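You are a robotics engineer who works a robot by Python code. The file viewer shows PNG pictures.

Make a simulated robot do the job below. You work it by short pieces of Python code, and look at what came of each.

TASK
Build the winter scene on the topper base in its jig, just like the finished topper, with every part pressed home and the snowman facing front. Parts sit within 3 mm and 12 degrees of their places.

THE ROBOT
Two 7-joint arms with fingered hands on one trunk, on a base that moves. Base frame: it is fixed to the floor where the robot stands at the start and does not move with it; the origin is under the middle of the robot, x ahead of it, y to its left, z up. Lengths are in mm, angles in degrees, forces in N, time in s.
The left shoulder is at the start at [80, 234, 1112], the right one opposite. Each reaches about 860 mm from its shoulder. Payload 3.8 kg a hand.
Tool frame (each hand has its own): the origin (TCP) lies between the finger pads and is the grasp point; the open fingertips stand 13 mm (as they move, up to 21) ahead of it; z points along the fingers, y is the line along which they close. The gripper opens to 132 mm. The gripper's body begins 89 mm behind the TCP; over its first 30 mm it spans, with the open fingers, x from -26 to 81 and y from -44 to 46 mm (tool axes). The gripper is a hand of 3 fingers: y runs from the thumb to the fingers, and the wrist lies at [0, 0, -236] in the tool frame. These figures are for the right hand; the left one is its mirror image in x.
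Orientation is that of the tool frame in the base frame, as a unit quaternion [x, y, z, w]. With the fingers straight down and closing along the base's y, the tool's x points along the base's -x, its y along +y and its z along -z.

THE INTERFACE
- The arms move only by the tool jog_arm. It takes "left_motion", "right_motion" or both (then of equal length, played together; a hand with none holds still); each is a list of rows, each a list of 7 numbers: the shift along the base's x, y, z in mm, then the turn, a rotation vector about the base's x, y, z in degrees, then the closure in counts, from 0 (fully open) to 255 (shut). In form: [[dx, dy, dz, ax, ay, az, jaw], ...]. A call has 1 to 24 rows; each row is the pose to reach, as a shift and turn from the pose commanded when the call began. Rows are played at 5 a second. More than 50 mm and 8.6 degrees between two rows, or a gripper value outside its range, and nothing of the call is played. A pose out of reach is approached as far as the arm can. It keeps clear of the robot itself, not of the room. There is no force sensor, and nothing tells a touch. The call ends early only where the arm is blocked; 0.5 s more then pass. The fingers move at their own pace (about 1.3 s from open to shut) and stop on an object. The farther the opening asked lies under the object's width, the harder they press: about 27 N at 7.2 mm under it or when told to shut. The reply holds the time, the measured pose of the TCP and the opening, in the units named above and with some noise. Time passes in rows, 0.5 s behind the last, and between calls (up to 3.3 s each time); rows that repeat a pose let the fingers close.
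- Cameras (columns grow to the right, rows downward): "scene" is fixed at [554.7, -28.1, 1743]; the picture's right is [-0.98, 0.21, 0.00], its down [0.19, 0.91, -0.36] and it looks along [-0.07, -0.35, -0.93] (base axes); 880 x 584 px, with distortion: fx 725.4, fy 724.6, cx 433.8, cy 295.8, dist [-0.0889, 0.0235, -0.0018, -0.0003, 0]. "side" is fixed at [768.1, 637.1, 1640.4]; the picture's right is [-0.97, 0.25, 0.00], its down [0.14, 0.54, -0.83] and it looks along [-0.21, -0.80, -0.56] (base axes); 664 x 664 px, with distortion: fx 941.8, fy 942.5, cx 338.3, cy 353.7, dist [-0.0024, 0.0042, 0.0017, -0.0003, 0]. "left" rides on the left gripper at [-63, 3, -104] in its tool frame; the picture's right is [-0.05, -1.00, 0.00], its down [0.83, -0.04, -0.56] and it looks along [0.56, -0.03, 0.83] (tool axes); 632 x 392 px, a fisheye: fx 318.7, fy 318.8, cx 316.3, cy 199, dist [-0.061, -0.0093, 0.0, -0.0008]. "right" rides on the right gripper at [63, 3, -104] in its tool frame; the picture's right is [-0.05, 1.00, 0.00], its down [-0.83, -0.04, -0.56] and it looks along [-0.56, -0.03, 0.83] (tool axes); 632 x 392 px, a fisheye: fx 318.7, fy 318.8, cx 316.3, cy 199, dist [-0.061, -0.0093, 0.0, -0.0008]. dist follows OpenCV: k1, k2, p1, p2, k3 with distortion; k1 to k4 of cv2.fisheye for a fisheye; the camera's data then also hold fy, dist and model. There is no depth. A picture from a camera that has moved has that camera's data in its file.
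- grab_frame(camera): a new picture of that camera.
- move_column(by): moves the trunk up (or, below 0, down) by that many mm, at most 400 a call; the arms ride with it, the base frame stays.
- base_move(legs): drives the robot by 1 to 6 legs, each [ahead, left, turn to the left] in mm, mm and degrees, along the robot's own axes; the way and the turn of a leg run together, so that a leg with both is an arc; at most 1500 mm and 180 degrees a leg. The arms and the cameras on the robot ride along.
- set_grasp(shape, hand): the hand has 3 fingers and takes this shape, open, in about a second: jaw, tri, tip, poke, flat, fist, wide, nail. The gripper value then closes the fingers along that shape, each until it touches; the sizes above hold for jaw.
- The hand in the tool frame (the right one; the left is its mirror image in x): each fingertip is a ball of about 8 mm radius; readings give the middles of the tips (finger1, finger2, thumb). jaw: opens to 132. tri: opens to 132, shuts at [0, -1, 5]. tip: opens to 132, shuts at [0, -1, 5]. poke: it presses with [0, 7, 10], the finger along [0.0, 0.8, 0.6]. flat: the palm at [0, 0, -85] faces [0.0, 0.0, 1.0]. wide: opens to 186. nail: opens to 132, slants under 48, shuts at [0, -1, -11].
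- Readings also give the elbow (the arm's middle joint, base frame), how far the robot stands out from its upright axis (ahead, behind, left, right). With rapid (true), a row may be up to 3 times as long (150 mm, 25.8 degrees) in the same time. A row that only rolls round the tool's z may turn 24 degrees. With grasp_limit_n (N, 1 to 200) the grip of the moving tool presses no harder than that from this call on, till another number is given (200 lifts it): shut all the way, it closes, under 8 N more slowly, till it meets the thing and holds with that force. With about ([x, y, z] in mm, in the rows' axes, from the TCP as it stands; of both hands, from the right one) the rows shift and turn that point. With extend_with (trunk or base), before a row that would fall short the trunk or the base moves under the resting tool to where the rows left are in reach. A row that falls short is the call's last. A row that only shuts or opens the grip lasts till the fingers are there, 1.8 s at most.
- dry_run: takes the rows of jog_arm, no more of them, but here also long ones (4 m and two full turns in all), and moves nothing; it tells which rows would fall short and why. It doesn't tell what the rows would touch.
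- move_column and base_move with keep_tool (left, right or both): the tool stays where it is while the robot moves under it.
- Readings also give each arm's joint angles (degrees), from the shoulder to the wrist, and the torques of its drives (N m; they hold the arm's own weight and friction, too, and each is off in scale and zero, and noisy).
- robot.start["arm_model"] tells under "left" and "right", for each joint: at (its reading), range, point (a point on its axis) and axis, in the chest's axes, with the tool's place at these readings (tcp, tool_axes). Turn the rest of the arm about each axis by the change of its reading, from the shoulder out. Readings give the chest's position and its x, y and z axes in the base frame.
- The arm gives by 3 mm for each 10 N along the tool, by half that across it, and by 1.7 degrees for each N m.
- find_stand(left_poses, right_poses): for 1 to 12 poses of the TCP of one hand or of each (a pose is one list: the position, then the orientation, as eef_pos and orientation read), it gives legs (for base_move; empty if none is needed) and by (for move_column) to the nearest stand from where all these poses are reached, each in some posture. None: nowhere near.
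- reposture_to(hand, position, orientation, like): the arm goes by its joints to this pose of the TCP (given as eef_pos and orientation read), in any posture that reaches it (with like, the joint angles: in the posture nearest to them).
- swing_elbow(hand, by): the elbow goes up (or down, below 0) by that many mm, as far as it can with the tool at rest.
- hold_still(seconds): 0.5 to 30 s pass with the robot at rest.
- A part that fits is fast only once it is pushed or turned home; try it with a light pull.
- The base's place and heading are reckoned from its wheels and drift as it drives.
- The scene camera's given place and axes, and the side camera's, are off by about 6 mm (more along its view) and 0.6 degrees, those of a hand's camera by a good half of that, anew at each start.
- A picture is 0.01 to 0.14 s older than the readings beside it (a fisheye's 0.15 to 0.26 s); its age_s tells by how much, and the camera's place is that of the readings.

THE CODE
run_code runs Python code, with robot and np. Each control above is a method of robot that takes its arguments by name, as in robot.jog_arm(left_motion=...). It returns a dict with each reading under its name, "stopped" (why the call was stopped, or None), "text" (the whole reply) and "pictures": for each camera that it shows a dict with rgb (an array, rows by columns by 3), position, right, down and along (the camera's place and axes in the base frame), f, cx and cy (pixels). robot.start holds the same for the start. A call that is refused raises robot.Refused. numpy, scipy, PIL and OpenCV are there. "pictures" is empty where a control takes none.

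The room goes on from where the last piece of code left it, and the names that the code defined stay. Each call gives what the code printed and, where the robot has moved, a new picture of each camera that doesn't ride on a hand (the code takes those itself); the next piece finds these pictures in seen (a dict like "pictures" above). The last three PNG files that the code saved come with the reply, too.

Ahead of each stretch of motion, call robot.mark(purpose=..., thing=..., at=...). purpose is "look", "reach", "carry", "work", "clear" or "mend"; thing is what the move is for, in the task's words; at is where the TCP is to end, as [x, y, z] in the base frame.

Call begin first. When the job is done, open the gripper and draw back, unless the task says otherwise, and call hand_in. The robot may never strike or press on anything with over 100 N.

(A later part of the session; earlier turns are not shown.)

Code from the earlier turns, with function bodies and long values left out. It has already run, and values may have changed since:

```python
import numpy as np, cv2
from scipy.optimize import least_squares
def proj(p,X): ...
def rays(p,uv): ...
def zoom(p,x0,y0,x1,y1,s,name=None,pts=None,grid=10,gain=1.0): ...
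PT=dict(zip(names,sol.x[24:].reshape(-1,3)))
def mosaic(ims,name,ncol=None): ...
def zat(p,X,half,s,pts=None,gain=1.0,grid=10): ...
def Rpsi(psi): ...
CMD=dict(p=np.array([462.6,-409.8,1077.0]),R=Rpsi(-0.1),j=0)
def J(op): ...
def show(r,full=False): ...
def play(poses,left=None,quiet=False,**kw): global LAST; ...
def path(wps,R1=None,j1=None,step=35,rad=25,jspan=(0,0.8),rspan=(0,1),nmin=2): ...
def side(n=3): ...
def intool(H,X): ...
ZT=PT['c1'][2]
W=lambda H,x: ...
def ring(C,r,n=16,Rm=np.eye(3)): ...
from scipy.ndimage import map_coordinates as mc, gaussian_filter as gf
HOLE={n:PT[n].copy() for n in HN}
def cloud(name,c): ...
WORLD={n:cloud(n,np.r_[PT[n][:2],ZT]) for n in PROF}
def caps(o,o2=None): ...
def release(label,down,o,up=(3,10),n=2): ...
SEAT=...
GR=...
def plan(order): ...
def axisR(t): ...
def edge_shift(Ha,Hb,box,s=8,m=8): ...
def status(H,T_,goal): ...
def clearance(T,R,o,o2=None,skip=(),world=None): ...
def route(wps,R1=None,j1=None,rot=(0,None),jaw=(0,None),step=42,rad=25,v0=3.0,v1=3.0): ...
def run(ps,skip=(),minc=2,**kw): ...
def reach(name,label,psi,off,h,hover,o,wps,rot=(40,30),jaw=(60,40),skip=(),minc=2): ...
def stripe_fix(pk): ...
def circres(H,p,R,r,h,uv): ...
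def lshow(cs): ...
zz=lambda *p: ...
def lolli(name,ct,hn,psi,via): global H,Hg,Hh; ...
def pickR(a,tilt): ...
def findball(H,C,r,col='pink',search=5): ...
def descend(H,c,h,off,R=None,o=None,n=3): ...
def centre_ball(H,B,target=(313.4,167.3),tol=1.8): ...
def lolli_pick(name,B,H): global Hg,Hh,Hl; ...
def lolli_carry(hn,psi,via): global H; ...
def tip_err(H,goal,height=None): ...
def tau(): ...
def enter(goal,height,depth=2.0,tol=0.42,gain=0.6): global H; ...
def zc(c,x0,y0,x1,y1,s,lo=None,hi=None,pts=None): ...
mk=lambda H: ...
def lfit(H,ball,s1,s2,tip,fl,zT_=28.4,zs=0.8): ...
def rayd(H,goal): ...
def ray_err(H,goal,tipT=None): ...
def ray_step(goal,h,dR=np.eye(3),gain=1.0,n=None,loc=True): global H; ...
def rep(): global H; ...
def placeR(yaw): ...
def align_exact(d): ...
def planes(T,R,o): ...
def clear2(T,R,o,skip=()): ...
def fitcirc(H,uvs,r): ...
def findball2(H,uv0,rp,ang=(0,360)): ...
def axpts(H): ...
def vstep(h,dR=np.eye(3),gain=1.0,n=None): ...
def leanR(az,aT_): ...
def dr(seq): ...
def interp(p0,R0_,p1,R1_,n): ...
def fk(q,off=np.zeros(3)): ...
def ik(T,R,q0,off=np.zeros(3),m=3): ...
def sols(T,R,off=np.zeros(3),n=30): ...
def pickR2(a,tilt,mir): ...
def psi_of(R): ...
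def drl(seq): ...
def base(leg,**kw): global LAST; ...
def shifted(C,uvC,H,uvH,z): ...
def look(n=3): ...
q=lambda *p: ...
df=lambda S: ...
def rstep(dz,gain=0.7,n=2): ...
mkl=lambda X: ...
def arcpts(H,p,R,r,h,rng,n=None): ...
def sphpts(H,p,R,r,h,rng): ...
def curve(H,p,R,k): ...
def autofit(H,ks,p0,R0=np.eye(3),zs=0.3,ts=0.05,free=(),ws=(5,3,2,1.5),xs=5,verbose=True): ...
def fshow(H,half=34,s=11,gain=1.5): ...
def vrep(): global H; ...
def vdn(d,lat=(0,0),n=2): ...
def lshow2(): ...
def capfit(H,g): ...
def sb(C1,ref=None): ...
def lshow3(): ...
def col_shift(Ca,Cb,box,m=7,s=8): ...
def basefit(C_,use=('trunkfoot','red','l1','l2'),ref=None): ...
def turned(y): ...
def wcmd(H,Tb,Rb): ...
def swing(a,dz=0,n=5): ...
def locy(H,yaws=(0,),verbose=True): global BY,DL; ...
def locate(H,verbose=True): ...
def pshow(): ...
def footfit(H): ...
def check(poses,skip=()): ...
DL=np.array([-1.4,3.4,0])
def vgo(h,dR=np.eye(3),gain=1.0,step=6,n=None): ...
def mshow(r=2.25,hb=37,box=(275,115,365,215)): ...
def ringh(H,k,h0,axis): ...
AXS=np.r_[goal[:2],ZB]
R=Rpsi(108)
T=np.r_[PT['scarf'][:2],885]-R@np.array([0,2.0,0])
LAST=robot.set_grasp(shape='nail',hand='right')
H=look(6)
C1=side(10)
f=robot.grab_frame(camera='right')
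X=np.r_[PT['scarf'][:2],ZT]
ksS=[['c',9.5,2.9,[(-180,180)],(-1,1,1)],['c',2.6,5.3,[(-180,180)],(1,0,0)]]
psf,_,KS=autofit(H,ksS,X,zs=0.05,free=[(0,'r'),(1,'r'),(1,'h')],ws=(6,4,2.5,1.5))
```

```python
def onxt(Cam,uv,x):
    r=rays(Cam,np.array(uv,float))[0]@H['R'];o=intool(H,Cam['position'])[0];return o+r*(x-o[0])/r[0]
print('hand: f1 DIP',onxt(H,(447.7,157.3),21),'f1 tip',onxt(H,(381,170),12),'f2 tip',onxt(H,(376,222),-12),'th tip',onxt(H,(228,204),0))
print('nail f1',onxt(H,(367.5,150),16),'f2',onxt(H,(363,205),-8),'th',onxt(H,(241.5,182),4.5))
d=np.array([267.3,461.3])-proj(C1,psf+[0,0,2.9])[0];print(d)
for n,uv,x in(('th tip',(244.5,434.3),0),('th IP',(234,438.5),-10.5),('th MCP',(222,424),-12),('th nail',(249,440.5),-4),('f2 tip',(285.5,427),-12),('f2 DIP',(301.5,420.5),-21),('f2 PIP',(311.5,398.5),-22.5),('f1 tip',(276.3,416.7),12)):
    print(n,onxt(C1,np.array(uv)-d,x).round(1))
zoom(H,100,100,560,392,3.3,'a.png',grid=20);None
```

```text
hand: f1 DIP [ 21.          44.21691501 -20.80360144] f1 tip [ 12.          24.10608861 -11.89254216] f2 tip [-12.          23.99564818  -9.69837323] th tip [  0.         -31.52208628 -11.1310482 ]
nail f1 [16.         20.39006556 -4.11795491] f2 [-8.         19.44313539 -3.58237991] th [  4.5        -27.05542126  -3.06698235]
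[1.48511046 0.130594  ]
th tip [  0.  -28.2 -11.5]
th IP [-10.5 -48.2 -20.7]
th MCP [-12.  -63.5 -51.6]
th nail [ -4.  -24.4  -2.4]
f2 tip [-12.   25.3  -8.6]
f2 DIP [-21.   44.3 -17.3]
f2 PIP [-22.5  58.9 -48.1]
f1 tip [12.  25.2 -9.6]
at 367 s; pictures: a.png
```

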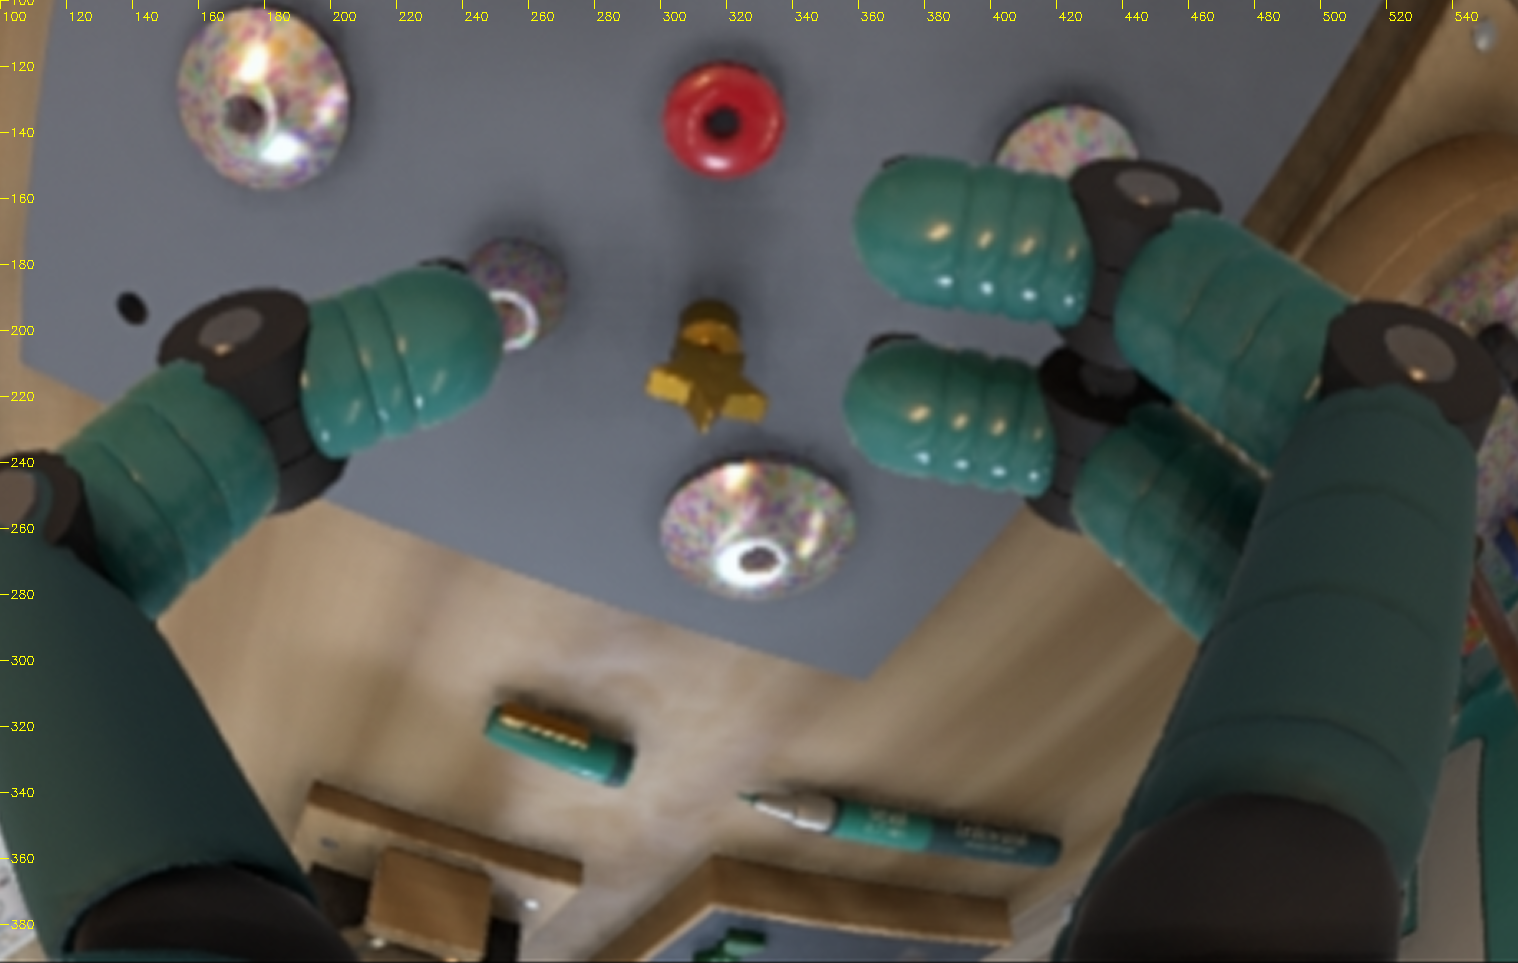

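```python
if 'caps_tip' not in globals(): caps_tip=caps
SHAPE='nail'
def caps_nail(o,o2=None):
    C=[];yf=(o+10)/2-1.5;yt=-(o+10)/2-2.5
    for x in(12,-12):
        a=np.array([x,yf,-10.8]);b=np.array([x,yf+20.3,-19]);c=np.array([x,59-(24-yf)*0.45,-48]);d=np.array([x,31,-91])
        C+=[(a,b,7.8),(b,b,9.7),(b,c,8.8),(c,c,11.5),(c,d,10.5)]
    a=np.array([0,yt,-11.5]);b=np.array([0,yt-19.5,-20.5]);c=np.array([0,-63.5+(yt+29)*0.5,-51.5]);d=np.array([0,-32,-91])
    C+=[(a,b,8.8),(b,b,11),(b,c,10),(c,c,13),(c,d,12),(np.array([0,-22,-113.]),np.array([0,22,-113.]),28),(np.array([68,3,-112.]),np.array([30,3,-125.]),22)]
    return C
def caps(o,o2=None): return (caps_nail if SHAPE=='nail' else caps_tip)(o,o2)
for k in('T1','T2','T3','T4','T5','scarf','head','hat'): WORLD[k]=cloud(k,np.r_[PT[k][:2],ZT])
GR.update(scarf=(-3,[0,1],18),T1=(-3,[0,-1],46),T2=(-3,[0,-1],39),T3=(-3,[0,-.5],32),T4=(-3,[0,0],25),T5=(-3,[0,1],18))
SEAT.update(T1=('htree',15),T2=('htree',27),T3=('htree',39),T4=('htree',51),T5=('htree',63))
plan(['scarf'])
W0=dict(WORLD)
for k in('scarf','head','hat'): WORLD[k]=cloud(k,HOLE['hsnow']+[0,0,SEAT[k][1]])
plan(['T1','T2','T3','T4','T5']);WORLD.update(W0)
```

```text
scarf 
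  pick -120:10 -105:7 75:3 90:5 105:4 120:4 
  place -135:4 15:8 30:13 45:11 60:7 135:2 180:8
T1 
  pick -135:16 -120:28 -105:37 -90:46 -75:39 -60:31 -45:23 -30:13 -15:3 45:7 60:18 75:27 90:34 105:42 120:42 135:34 150:23 165:11 
  place -120:2 -60:5 45:3
T2 
  pick -105:7 -90:16 -75:23 -60:29 -45:29 -30:22 -15:11 60:6 75:14 90:26 105:32 120:25 135:19 150:12 
  place -120:2 -105:6 -90:5 -75:10 -60:6 45:2 60:6 75:5 90:6 105:6
T3 
  pick -90:10 -75:21 -60:29 -45:36 -30:31 -15:25 0:20 15:12 105:10 120:18 135:24 150:30 165:36 180:30 
  place -105:6 -90:12 -75:18 -60:7 60:9 75:17 90:14 105:7
T4 
  pick -135:21 -120:10 -105:6 -90:6 -75:4 -45:4 -15:6 30:8 45:15 60:11 75:10 90:11 105:9 150:4 165:16 180:27 
  place -105:4 -90:9 -75:14 -60:9 60:8 75:15 90:14 105:8
T5 
  pick -135:7 -45:6 -30:14 -15:16 0:12 15:8 30:4 150:4 165:8 180:12 
  place -135:3 -120:5 -105:8 -90:11 -75:14 -60:13 -45:5 -30:2 -15:3 0:6 15:3 30:4 45:6 60:11 75:16 90:17 105:11 120:4 135:2 150:5 165:3 180:3
at 367 s; pictures: none, as the robot has not moved
```

```python
for psi in(85,90,95,100,105,110,115):
    R=Rpsi(psi);T=psf+[0,0,-3]-R@np.array([0,1.,0]);print(psi,[clearance(T,R,o,skip=('scarf',)) for o in(20,27,34,42)])
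R=Rpsi(95);Tg=np.r_[psf[:2],0]-R@np.array([0.3,1.0,0]);pc=H['cmd']['p']+(Tg-H['T']);pc[2]=ZT+16
play(path([pc+[0,0,8],pc],R,J(25),step=10,rad=4,nmin=5)+[(pc,R,J(25))])
H=look();p1,_,_=autofit(H,KS,psf,zs=0.05,ws=(4,2.5,1.5))
zoom(H,170,80,470,300,4,'a.png');None
```

```text
85 [(7.2, 'T4'), (4.7, 'T4'), (2.2, 'T4'), (-0.5, 'T4')]
90 [(8.2, 'T4'), (5.8, 'T4'), (3.4, 'T4'), (0.7, 'T4')]
95 [(9.7, 'T4'), (7.3, 'T4'), (5.1, 'T4'), (2.7, 'T4')]
100 [(8.6, 'T4'), (6.2, 'T4'), (3.8, 'T4'), (1.1, 'T4')]
105 [(7.4, 'T4'), (4.9, 'T4'), (2.4, 'T4'), (-0.3, 'T4')]
110 [(6.7, 'T4'), (4.1, 'T4'), (1.6, 'T4'), (-0.9, 'T4')]
115 [(6.5, 'T4'), (4.0, 'T4'), (1.6, 'T4'), (-0.6, 'T4')]
t 368.6 stop None pos [621.8, -294.2, 831.1] err [1.6 8.6 0.5] rot [-0.15 -0.17 -0.06] open 24.3
   tips [[11.6, 19.6, -9.9], [-11.9, 20.0, -10.9], [0.5, -21.0, -11.8]] elbow [442.6, -69.2, 1150.6] q [129.1, -2.1, 126.9, 90.6, 82.2, 72.6, -62.9] tau [18.16, 3.05, -6.27, 0.99, 0.06, -0.04, -0.03]
base [ 620.12 -302.75  814.61] axis [ 0. -0.  1.] rms 0.72  tool [-1.39  0.36 16.16]
at 369 s; pictures: scene, side, a.png
```

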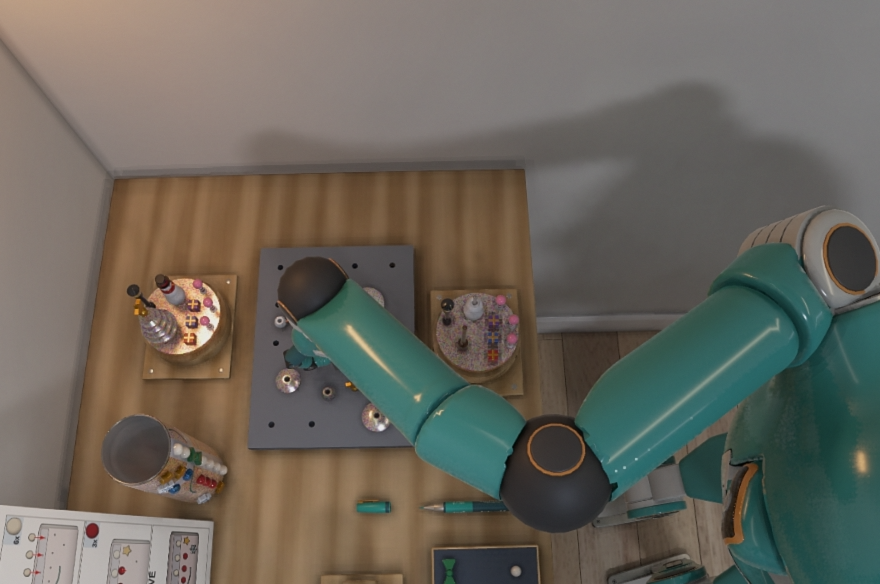

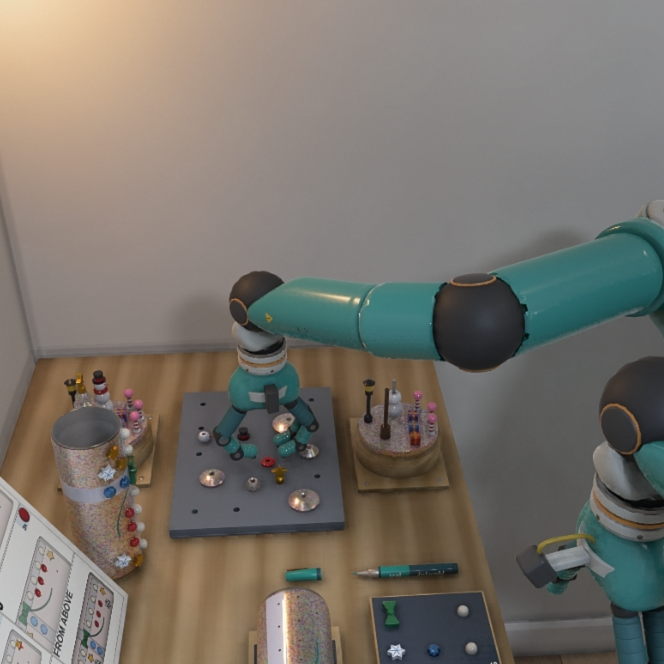

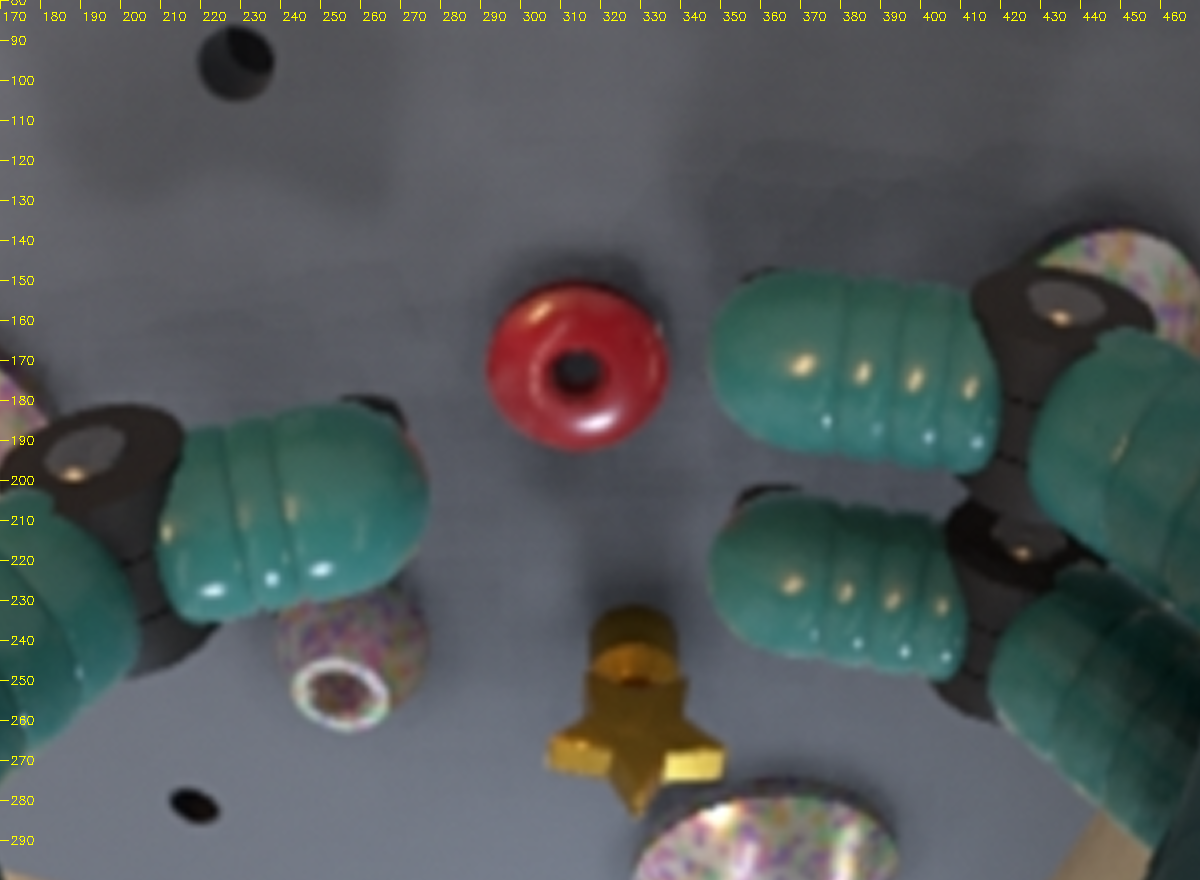

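```python
def caps_nail(o,o2=None):
    C=[];yf=o/2+7.7;yt=-(o/2+8.8)
    for x in(12,-12):
        a=np.array([x,yf,-10.8]);b=np.array([x,yf+20.5,-18]);c=np.array([x,59-(24-yf)*0.45,-48]);d=np.array([x,31,-91])
        C+=[(a,b,7.8),(b,b,9.7),(b,c,8.8),(c,c,11.5),(c,d,10.5)]
    a=np.array([0,yt,-11.5]);b=np.array([0,yt-20,-19]);c=np.array([0,-63.5+(yt+29)*0.5,-51.5]);d=np.array([0,-32,-91])
    C+=[(a,b,8.8),(b,b,11),(b,c,10),(c,c,13),(c,d,12),(np.array([0,-22,-113.]),np.array([0,22,-113.]),28),(np.array([68,3,-112.]),np.array([30,3,-125.]),22)]
    return C
R=CMD['R'];Tg=np.r_[p1[:2],0]-R@np.array([0.2,2.0,0]);pc=H['cmd']['p']+(Tg-H['T']);pc[2]=ZT-2.5
play([(np.r_[(CMD['p']+(pc-CMD['p'])*f)[:2],ZT+z],R,CMD['j']) for f,z in((.5,12.5),(1,7),(1,2.5),(1,-0.5),(1,-2),(1,-2.5))])
H=look();p2,_,_=autofit(H,KS,p1,zs=0.05,ws=(4,2.5,1.5));print(H['T'][2]-ZT)
zoom(H,220,120,420,280,6,'a.png');None
```

```text
t 369.8 stop None pos [623.0, -291.6, 813.1] err [1.3 9.5 1. ] rot [-0.15 -0.17 -0.06] open 24.2
   tips [[11.6, 19.7, -10.4], [-11.9, 20.0, -10.9], [0.5, -21.0, -11.8]] elbow [445.5, -68.3, 1140.5] q [127.3, -2.4, 127.6, 89.6, 83.5, 71.3, -62.5] tau [16.32, 3.06, -5.5, 0.08, 0.1, 0.01, -0.02]
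base [ 619.47 -302.7   814.62] axis [ 0. -0.  1.] rms 0.79  tool [ 0.85  2.69 -1.18]
-1.1574907962394718
at 370 s; pictures: scene, side, a.png
```

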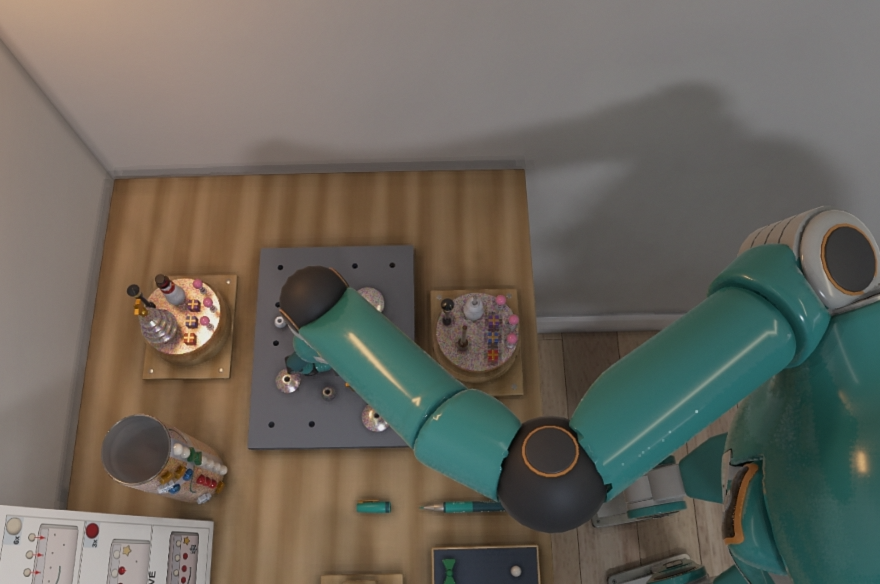

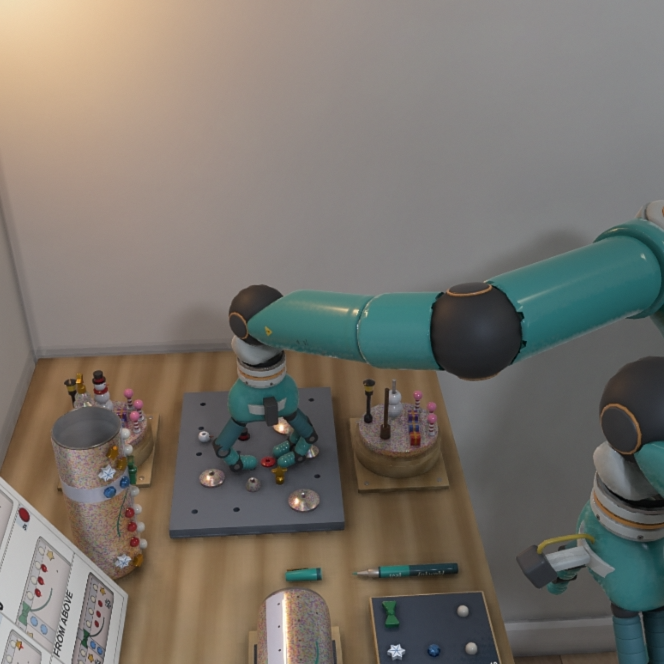

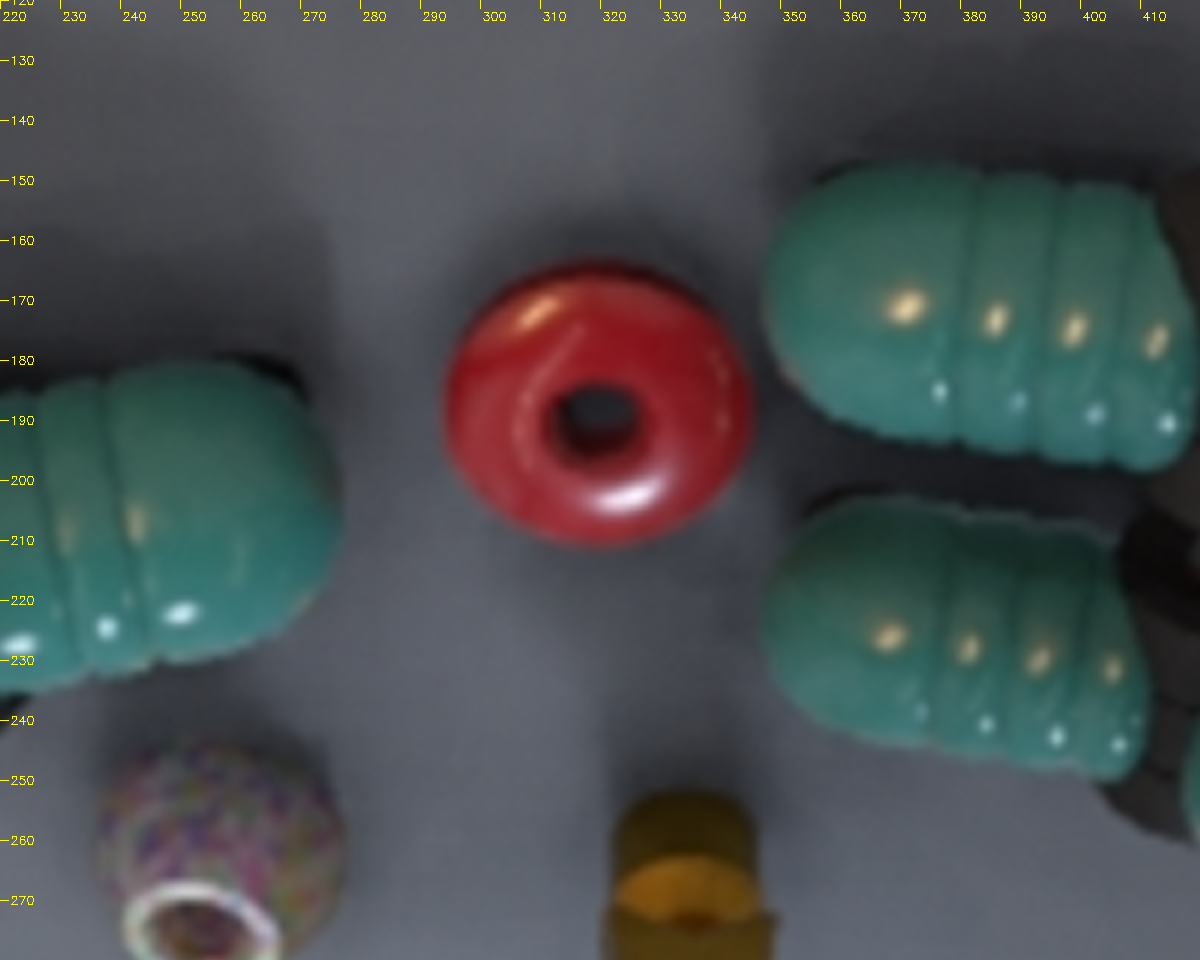

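```python
play([(CMD['p']+[0,0,-0.8],CMD['R'],CMD['j']),(CMD['p']+[0,0,-0.8],CMD['R'],255)],grasp_limit_n=5)
Hg=look();zoom(Hg,250,130,390,260,8,'a.png');None
```

```text
t 370.9 stop None pos [622.7, -290.8, 812.5] err [ 1.  10.3  1.2] rot [-0.23 -0.25 -0.06] open 9.6
   tips [[11.4, 13.3, -9.1], [-12.1, 11.5, -11.7], [-0.2, -14.9, -12.6]] elbow [443.9, -65.6, 1138.5] q [127.3, -2.5, 127.6, 89.6, 83.6, 71.3, -62.4] tau [15.85, 2.56, -4.44, 0.65, 0.06, -0.02, -0.04]
at 371 s; pictures: scene, side, a.png
```

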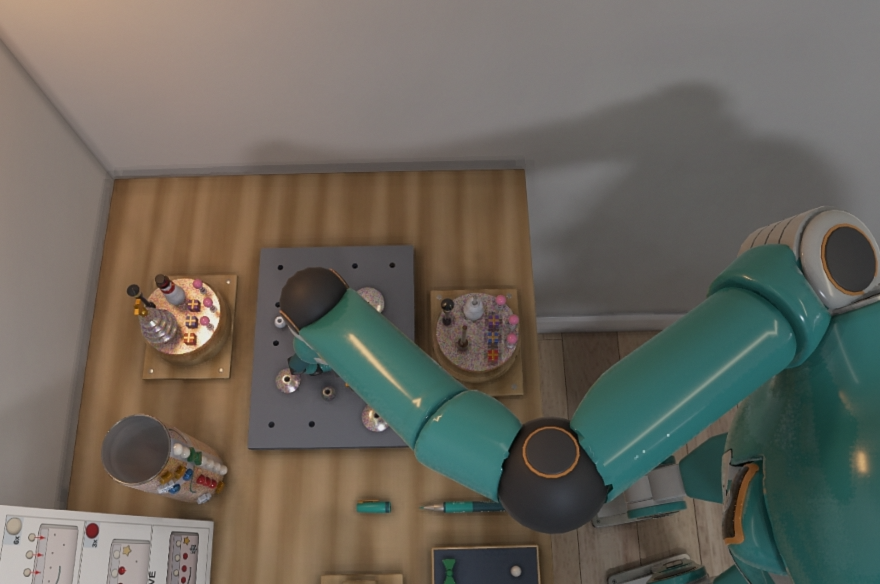

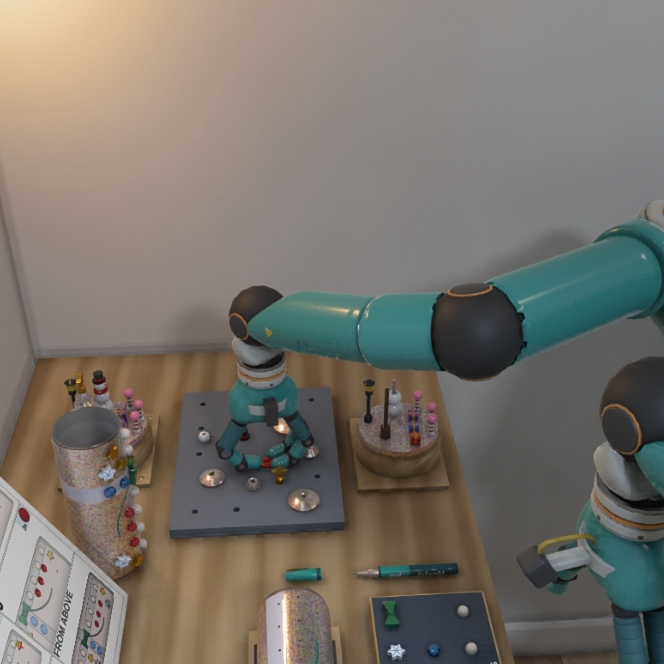

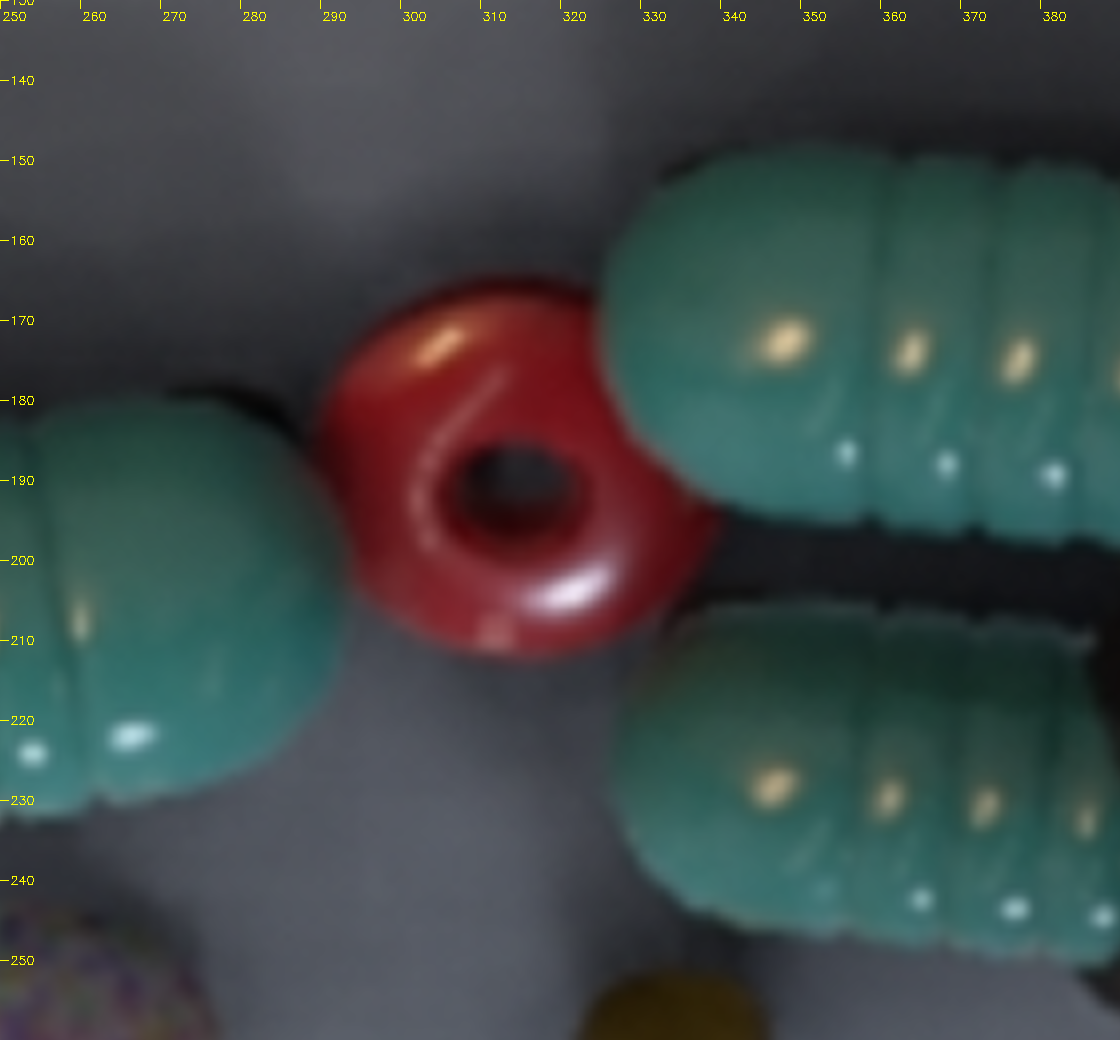

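```python
p0=CMD['p'].copy();R=CMD['R']
robot.mark(purpose="carry",thing="scarf",at=(HOLE['hsnow']+[0,0,36]).round(1).tolist())
play([(p0+[0,0,z],R,255) for z in(0,0,2,6,13,18,20)])
H=look();mosaic([zoom(h,270,140,370,250,7,gain=1.2) for h in(Hg,H)],'a.png')
```

```text
t 372.6 stop None pos [623.5, -292.0, 831.4] err [1.8 9.1 0.1] rot [-0.15 -0.33 -0.06] open 6.5
   tips [[11.5, 13.6, -11.2], [-12.5, 6.2, -10.7], [-0.1, -14.2, -12.0]] elbow [442.6, -67.0, 1150.6] q [129.0, -2.4, 126.5, 90.2, 82.3, 72.9, -62.5] tau [17.66, 3.9, -6.06, 0.39, -0.05, 0.03, -0.04]
at 373 s; pictures: scene, side, a.png
```

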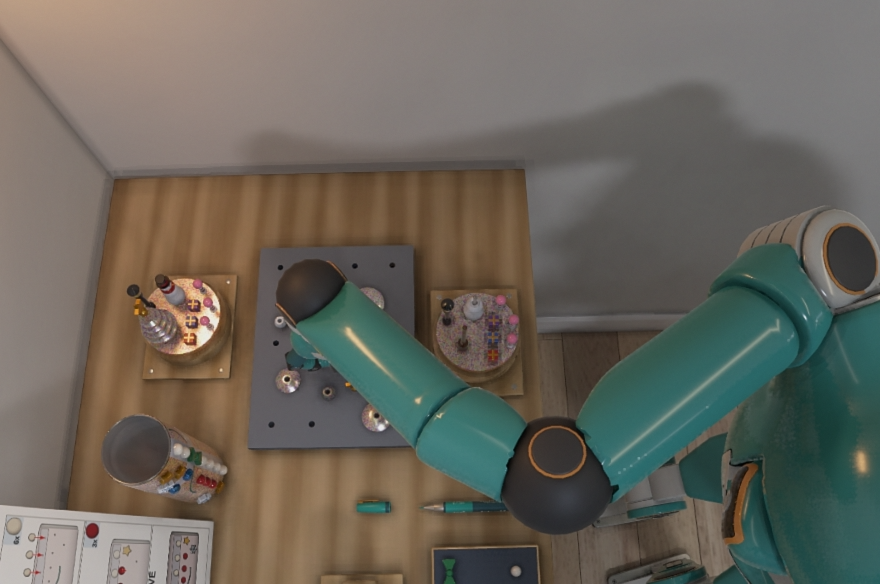

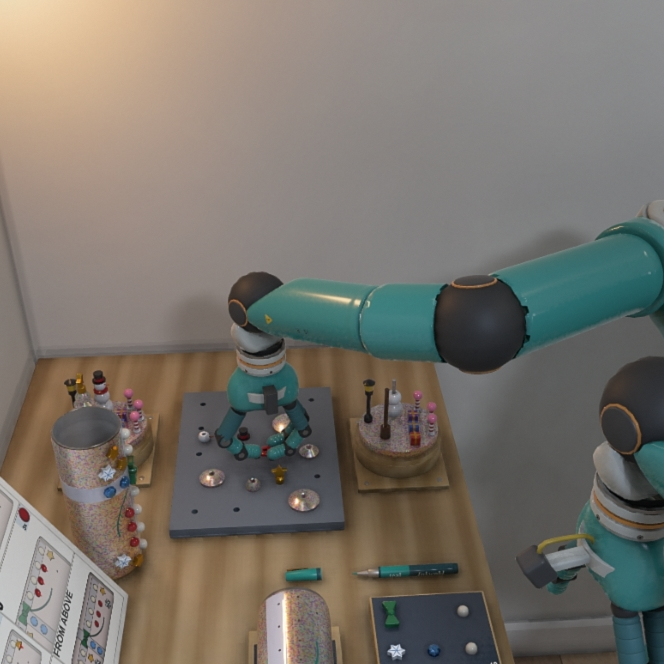

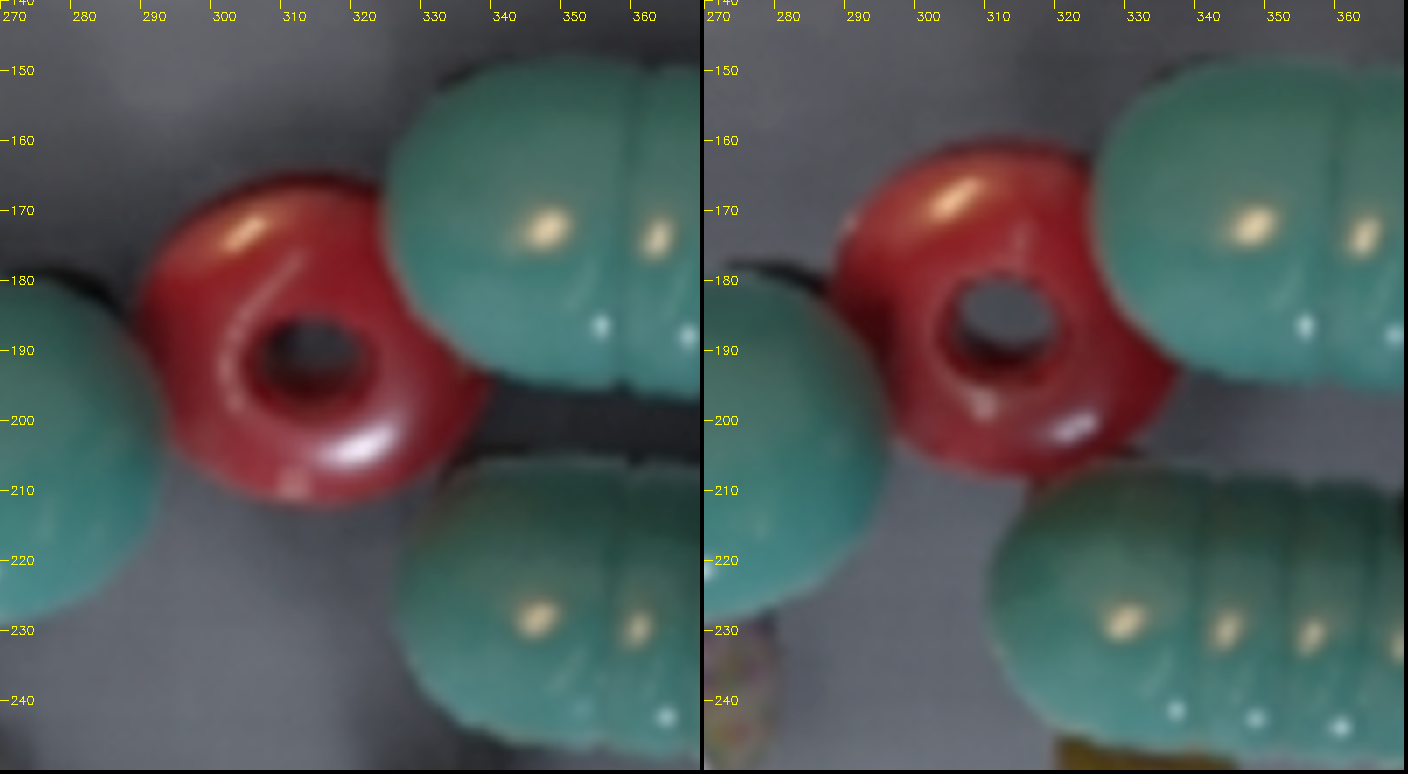

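```python
WORLD.pop('scarf');Hl=H;Hl_botT=np.array([2.6,0.2,-1.2]);goal=AXS+[0,0,58.8];R=Rpsi(31)
T=goal+[0,0,17]-R@Hl_botT-DL
ps=route([CMD['p']+[-8,-3,75],[535,-335,945],T+[4,-2,14],T],R,rot=(30,12),step=36,v0=4,v1=1.5)
run(ps)
H=locate(look(5));print(edge_shift(Hl,H,(290,162,335,206)))
mosaic([zoom(Hl,270,125,370,235,7,gain=1.2),zoom(H,270,125,370,235,7,gain=1.2,pts=proj(H,np.vstack([ring(goal,2.25,8),ring(AXS+[0,0,37.3],7.1,12)])))],'a.png')
```

```text
clear (10.3, 'star') rows 13
t 375.6 stop None pos [446.0, -313.2, 922.2] err [ 0.6  9.8 -0.5] rot [-0.14  0.08 -0.15] open 6.5
   tips [[11.5, 13.6, -11.2], [-11.2, 6.7, -11.8], [-0.1, -14.2, -12.0]] elbow [404.1, -21.1, 1203.9] q [140.7, -9.3, 117.0, 129.6, 78.5, 80.0, -28.2] tau [13.0, 2.61, -5.71, 0.04, 0.03, -0.08, -0.12]
locate [ 1.23  0.29  0.33 -0.06  0.02  0.29] px 9894 ncc 0.79
base yaw -1.99
(0.0, -0.125, 0.42)
at 376 s; pictures: scene, side, a.png
```

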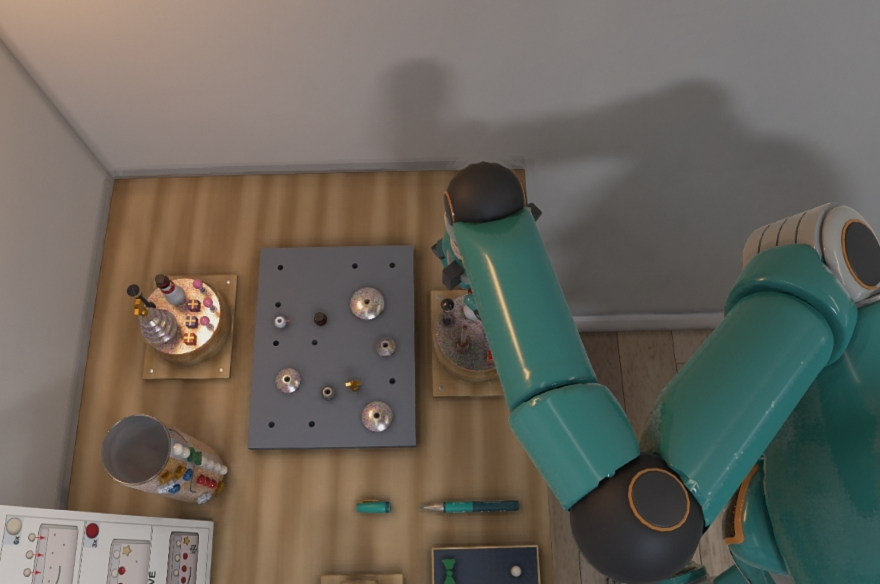

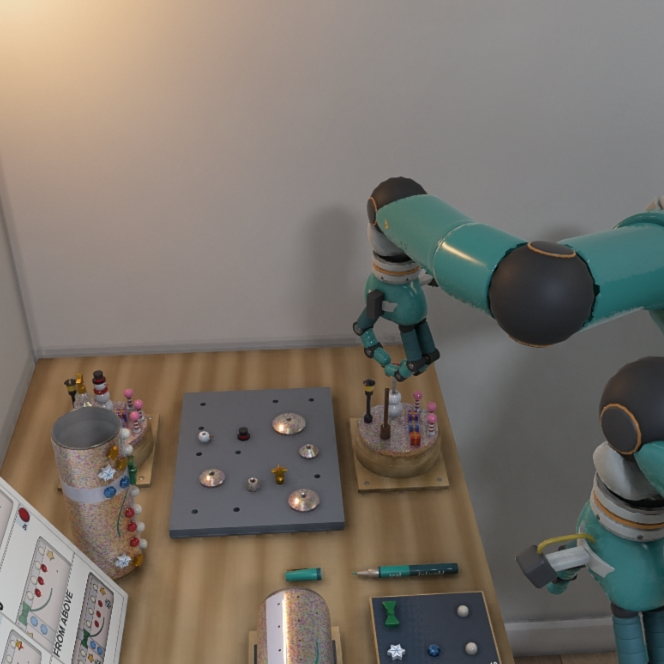

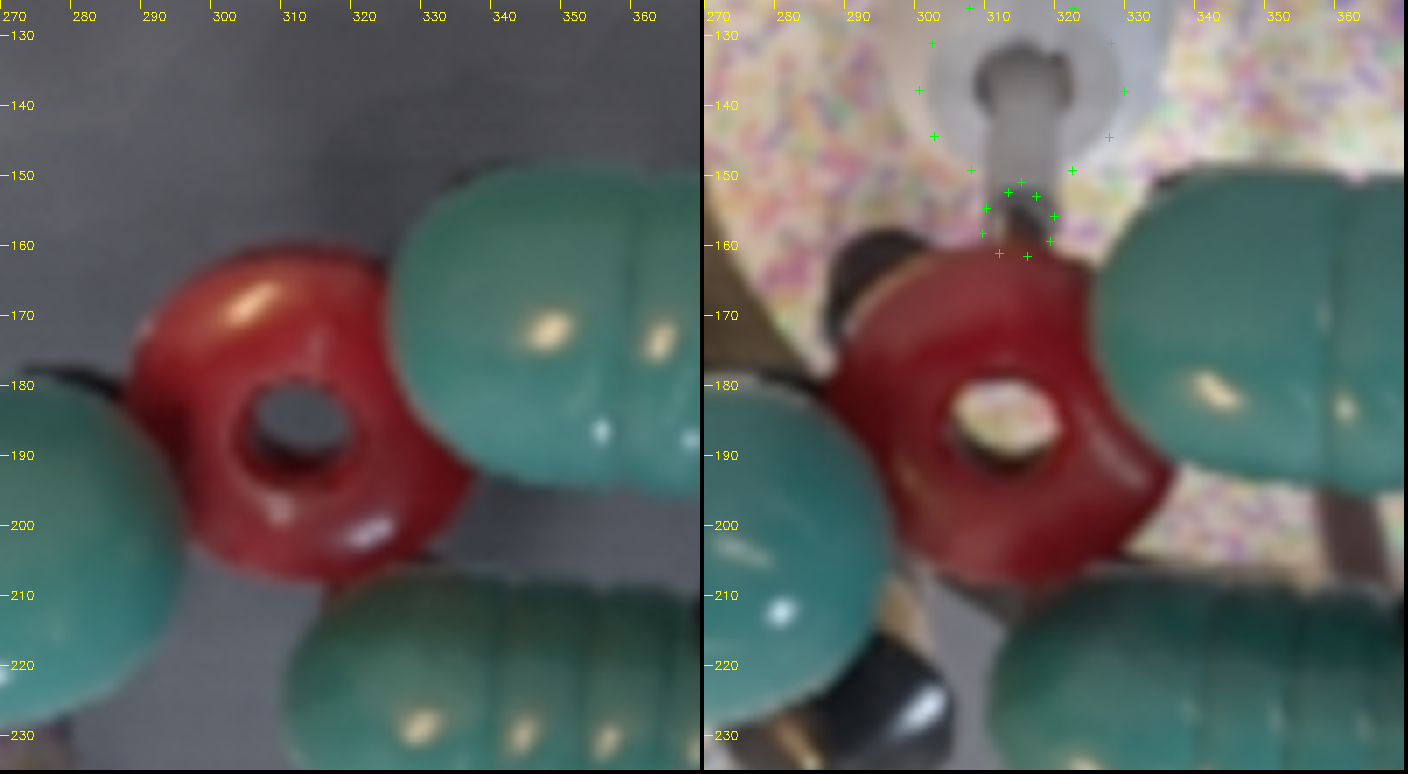

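```python
def ring_sil(H,p,R,Rc,rt,hs,n=90):
    """outline of a rounded ring: support function in the picture"""
    a=np.linspace(0,2*np.pi,n,endpoint=False);P=np.vstack([p+R[:,2]*h+Rc*(np.cos(a)[:,None]*R[:,0]+np.sin(a)[:,None]*R[:,1]) for h in hs])
    uv=proj(H,P);s=318.7/np.linalg.norm(P-H['position'],axis=1)*rt;return uv,s
def redness(H): a=H['rgb'].astype(np.float32);return cv2.GaussianBlur((a[...,0]-a[...,1])/(a[...,0]+a[...,1]+20),(0,0),0.5)
def outline_pts(H,c,angs,r0,r1,sign=-1):
    g=redness(H);out=[]
    for a in np.radians(angs):
        d=np.array([np.sin(a),-np.cos(a)]);s=np.arange(r0,r1,.1);v=mc(g,(c+s[:,None]*d).T[::-1],order=1);gr=sign*np.gradient(cv2.GaussianBlur(v[:,None],(0,0),4)[:,0]);out.append(c+s[gr.argmax()]*d)
    return np.array(out)
def scarf_fit(H,c,angs,p0,dims=None,zs=0.3,ts=10):
    eo=outline_pts(H,c,angs,20,29);ei=outline_pts(H,c,np.arange(0,360,15),2.5,9.5,1)
    def f(x):
        D=x[5:] if dims is None else dims;R=axisR(x[3:5]);p=p0+x[:3]
        uv,s=ring_sil(H,p,R,D[0]-2.2,2.2,(-D[1],D[1]));hull=uv[cv2.convexHull(uv.astype(np.float32),returnPoints=False)[:,0]].astype(np.float32)
        ro=np.array([-cv2.pointPolygonTest(hull,tuple(map(float,e)),True) for e in eo])-s.mean()
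        ri=np.max([[-cv2.pointPolygonTest(ring_sil(H,p,R,D[2],0,(h,))[0].astype(np.float32),tuple(map(float,e)),True) for e in ei] for h in(-D[3],D[3])],0)
        r=np.r_[ro,ri]/0.35;r=np.sign(r)*np.sqrt(2*np.log1p(r*r/2))
        return np.r_[r,x[2]/zs,x[3:5]/ts,(x[5:]-[9.6,.6,2.7,1.2])/.7 if dims is None else []]
    s=least_squares(f,np.r_[np.zeros(5)+.01,[9.6,.6,2.7,1.2] if dims is None else []],diff_step=None,jac=lambda x:np.array([(f(x+d)-f(x-d))/(2*d.sum()) for d in np.diag(np.r_[.03,.03,.03,.4,.4,[.03]*(len(x)-5)])]).T)
    R=axisR(s.x[3:5]);p=p0+s.x[:3];H['_e']=np.vstack([eo,ei]);H['_m']=H['_e'];print('centre tool',intool(H,p)[0].round(2),'axis tool',(H['R'].T@R[:,2]).round(3),s.x[5:].round(2),'rms',np.sqrt(np.mean(s.fun**2)).round(2));return p,R,s.x[5:]
_,_,SD=scarf_fit(Hg,np.array([314.3,189.]),list(range(-80,20,6))+[100,106,112,118]+list(range(165,235,6)),W(Hg,np.array([0.5,.7,-5.])),ts=1)
ang=list(range(-80,25,6))+[108,114,120]+list(range(176,215,6))
scarf_fit(Hl,np.array([312.7,184.]),ang,W(Hl,np.array([2.6,.2,-5.])),SD)
ps_,Rs_,_=scarf_fit(H,np.array([312.7,184.]),ang,W(H,np.array([2.6,.2,-5.])),SD)
mosaic([fshow(h,34,8)[1] for h in(Hg,Hl,H)],'a.png')
```

```text
centre tool [ 1.02  0.99 -4.99] axis tool [ 0.006 -0.025 -1.   ] [9.78 0.49 2.18 0.96] rms 0.98
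centre tool [ 2.89  0.68 -4.56] axis tool [-0.011  0.    -1.   ] [] rms 1.47
centre tool [ 3.09  0.72 -4.86] axis tool [ 0.019  0.251 -0.968] [] rms 1.9
at 376 s; pictures: a.png
```

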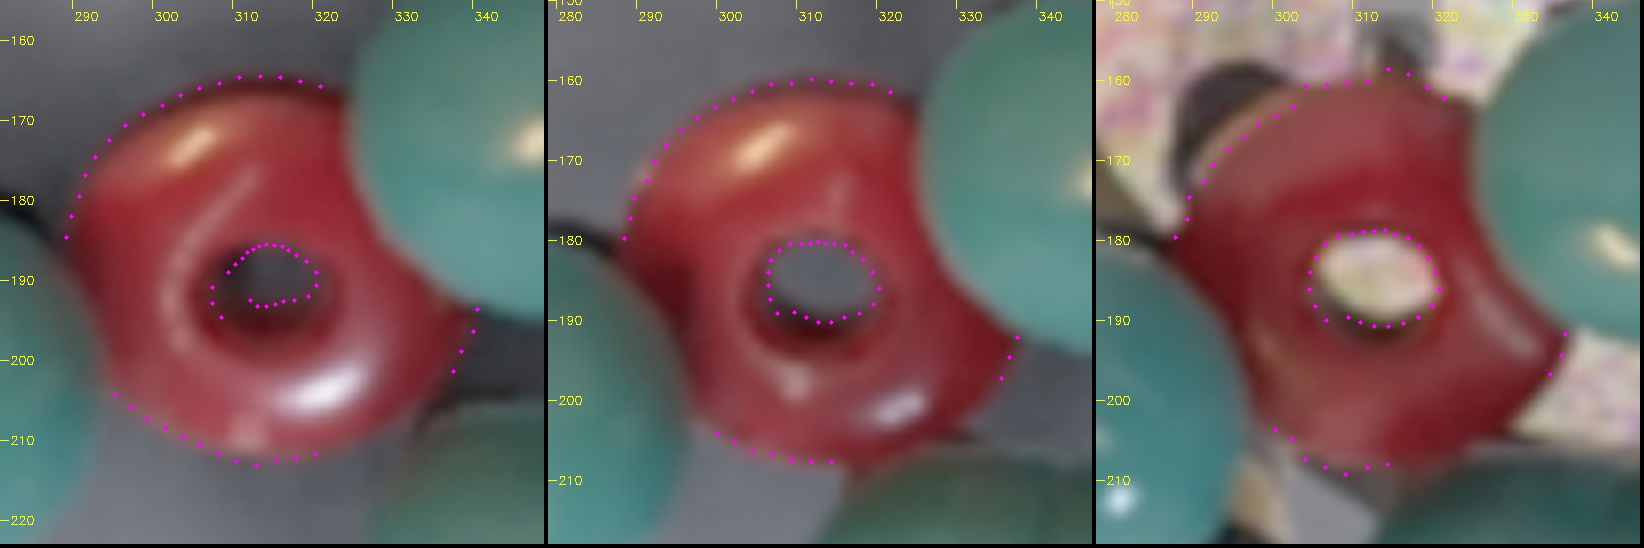

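```python
axT=np.array([0.05,-0.085,-1.]);axT/=np.linalg.norm(axT)
cen=np.array([3.0,0.65,-4.8]);botT=cen-2.9*axT;pegT=botT;Hhov=H;BOX=[(298,170,326,200)]
dR=align_exact(-(H['R']@axT));Rn=dR@H['R'];print([clearance(AXS+[0,0,37.3-3]-Rn@botT,Rn,o,skip=('sball','mid')) for o in(10,24)])
e,s=vgo(3.0,dR,step=5)
def sshow(box=(275,140,355,225)): mosaic([zoom(H,*box,9,gain=1.2),zoom(H,*box,9,gain=1.2,pts=proj(H,np.vstack([ring(goal,2.25,8),ring(W(H,botT),2.7,8)])))],'a.png')
sshow()
```

```text
[(13.4, 'lA'), (10.9, 'lC')]
err [-0.71 -0.11  4.19] slip [(0.0, 0.0)] tau [12.43 -5.58] lag [-0.4  3.6  1.1] rawz lag 1.1
at 377 s; pictures: scene, side, a.png
```

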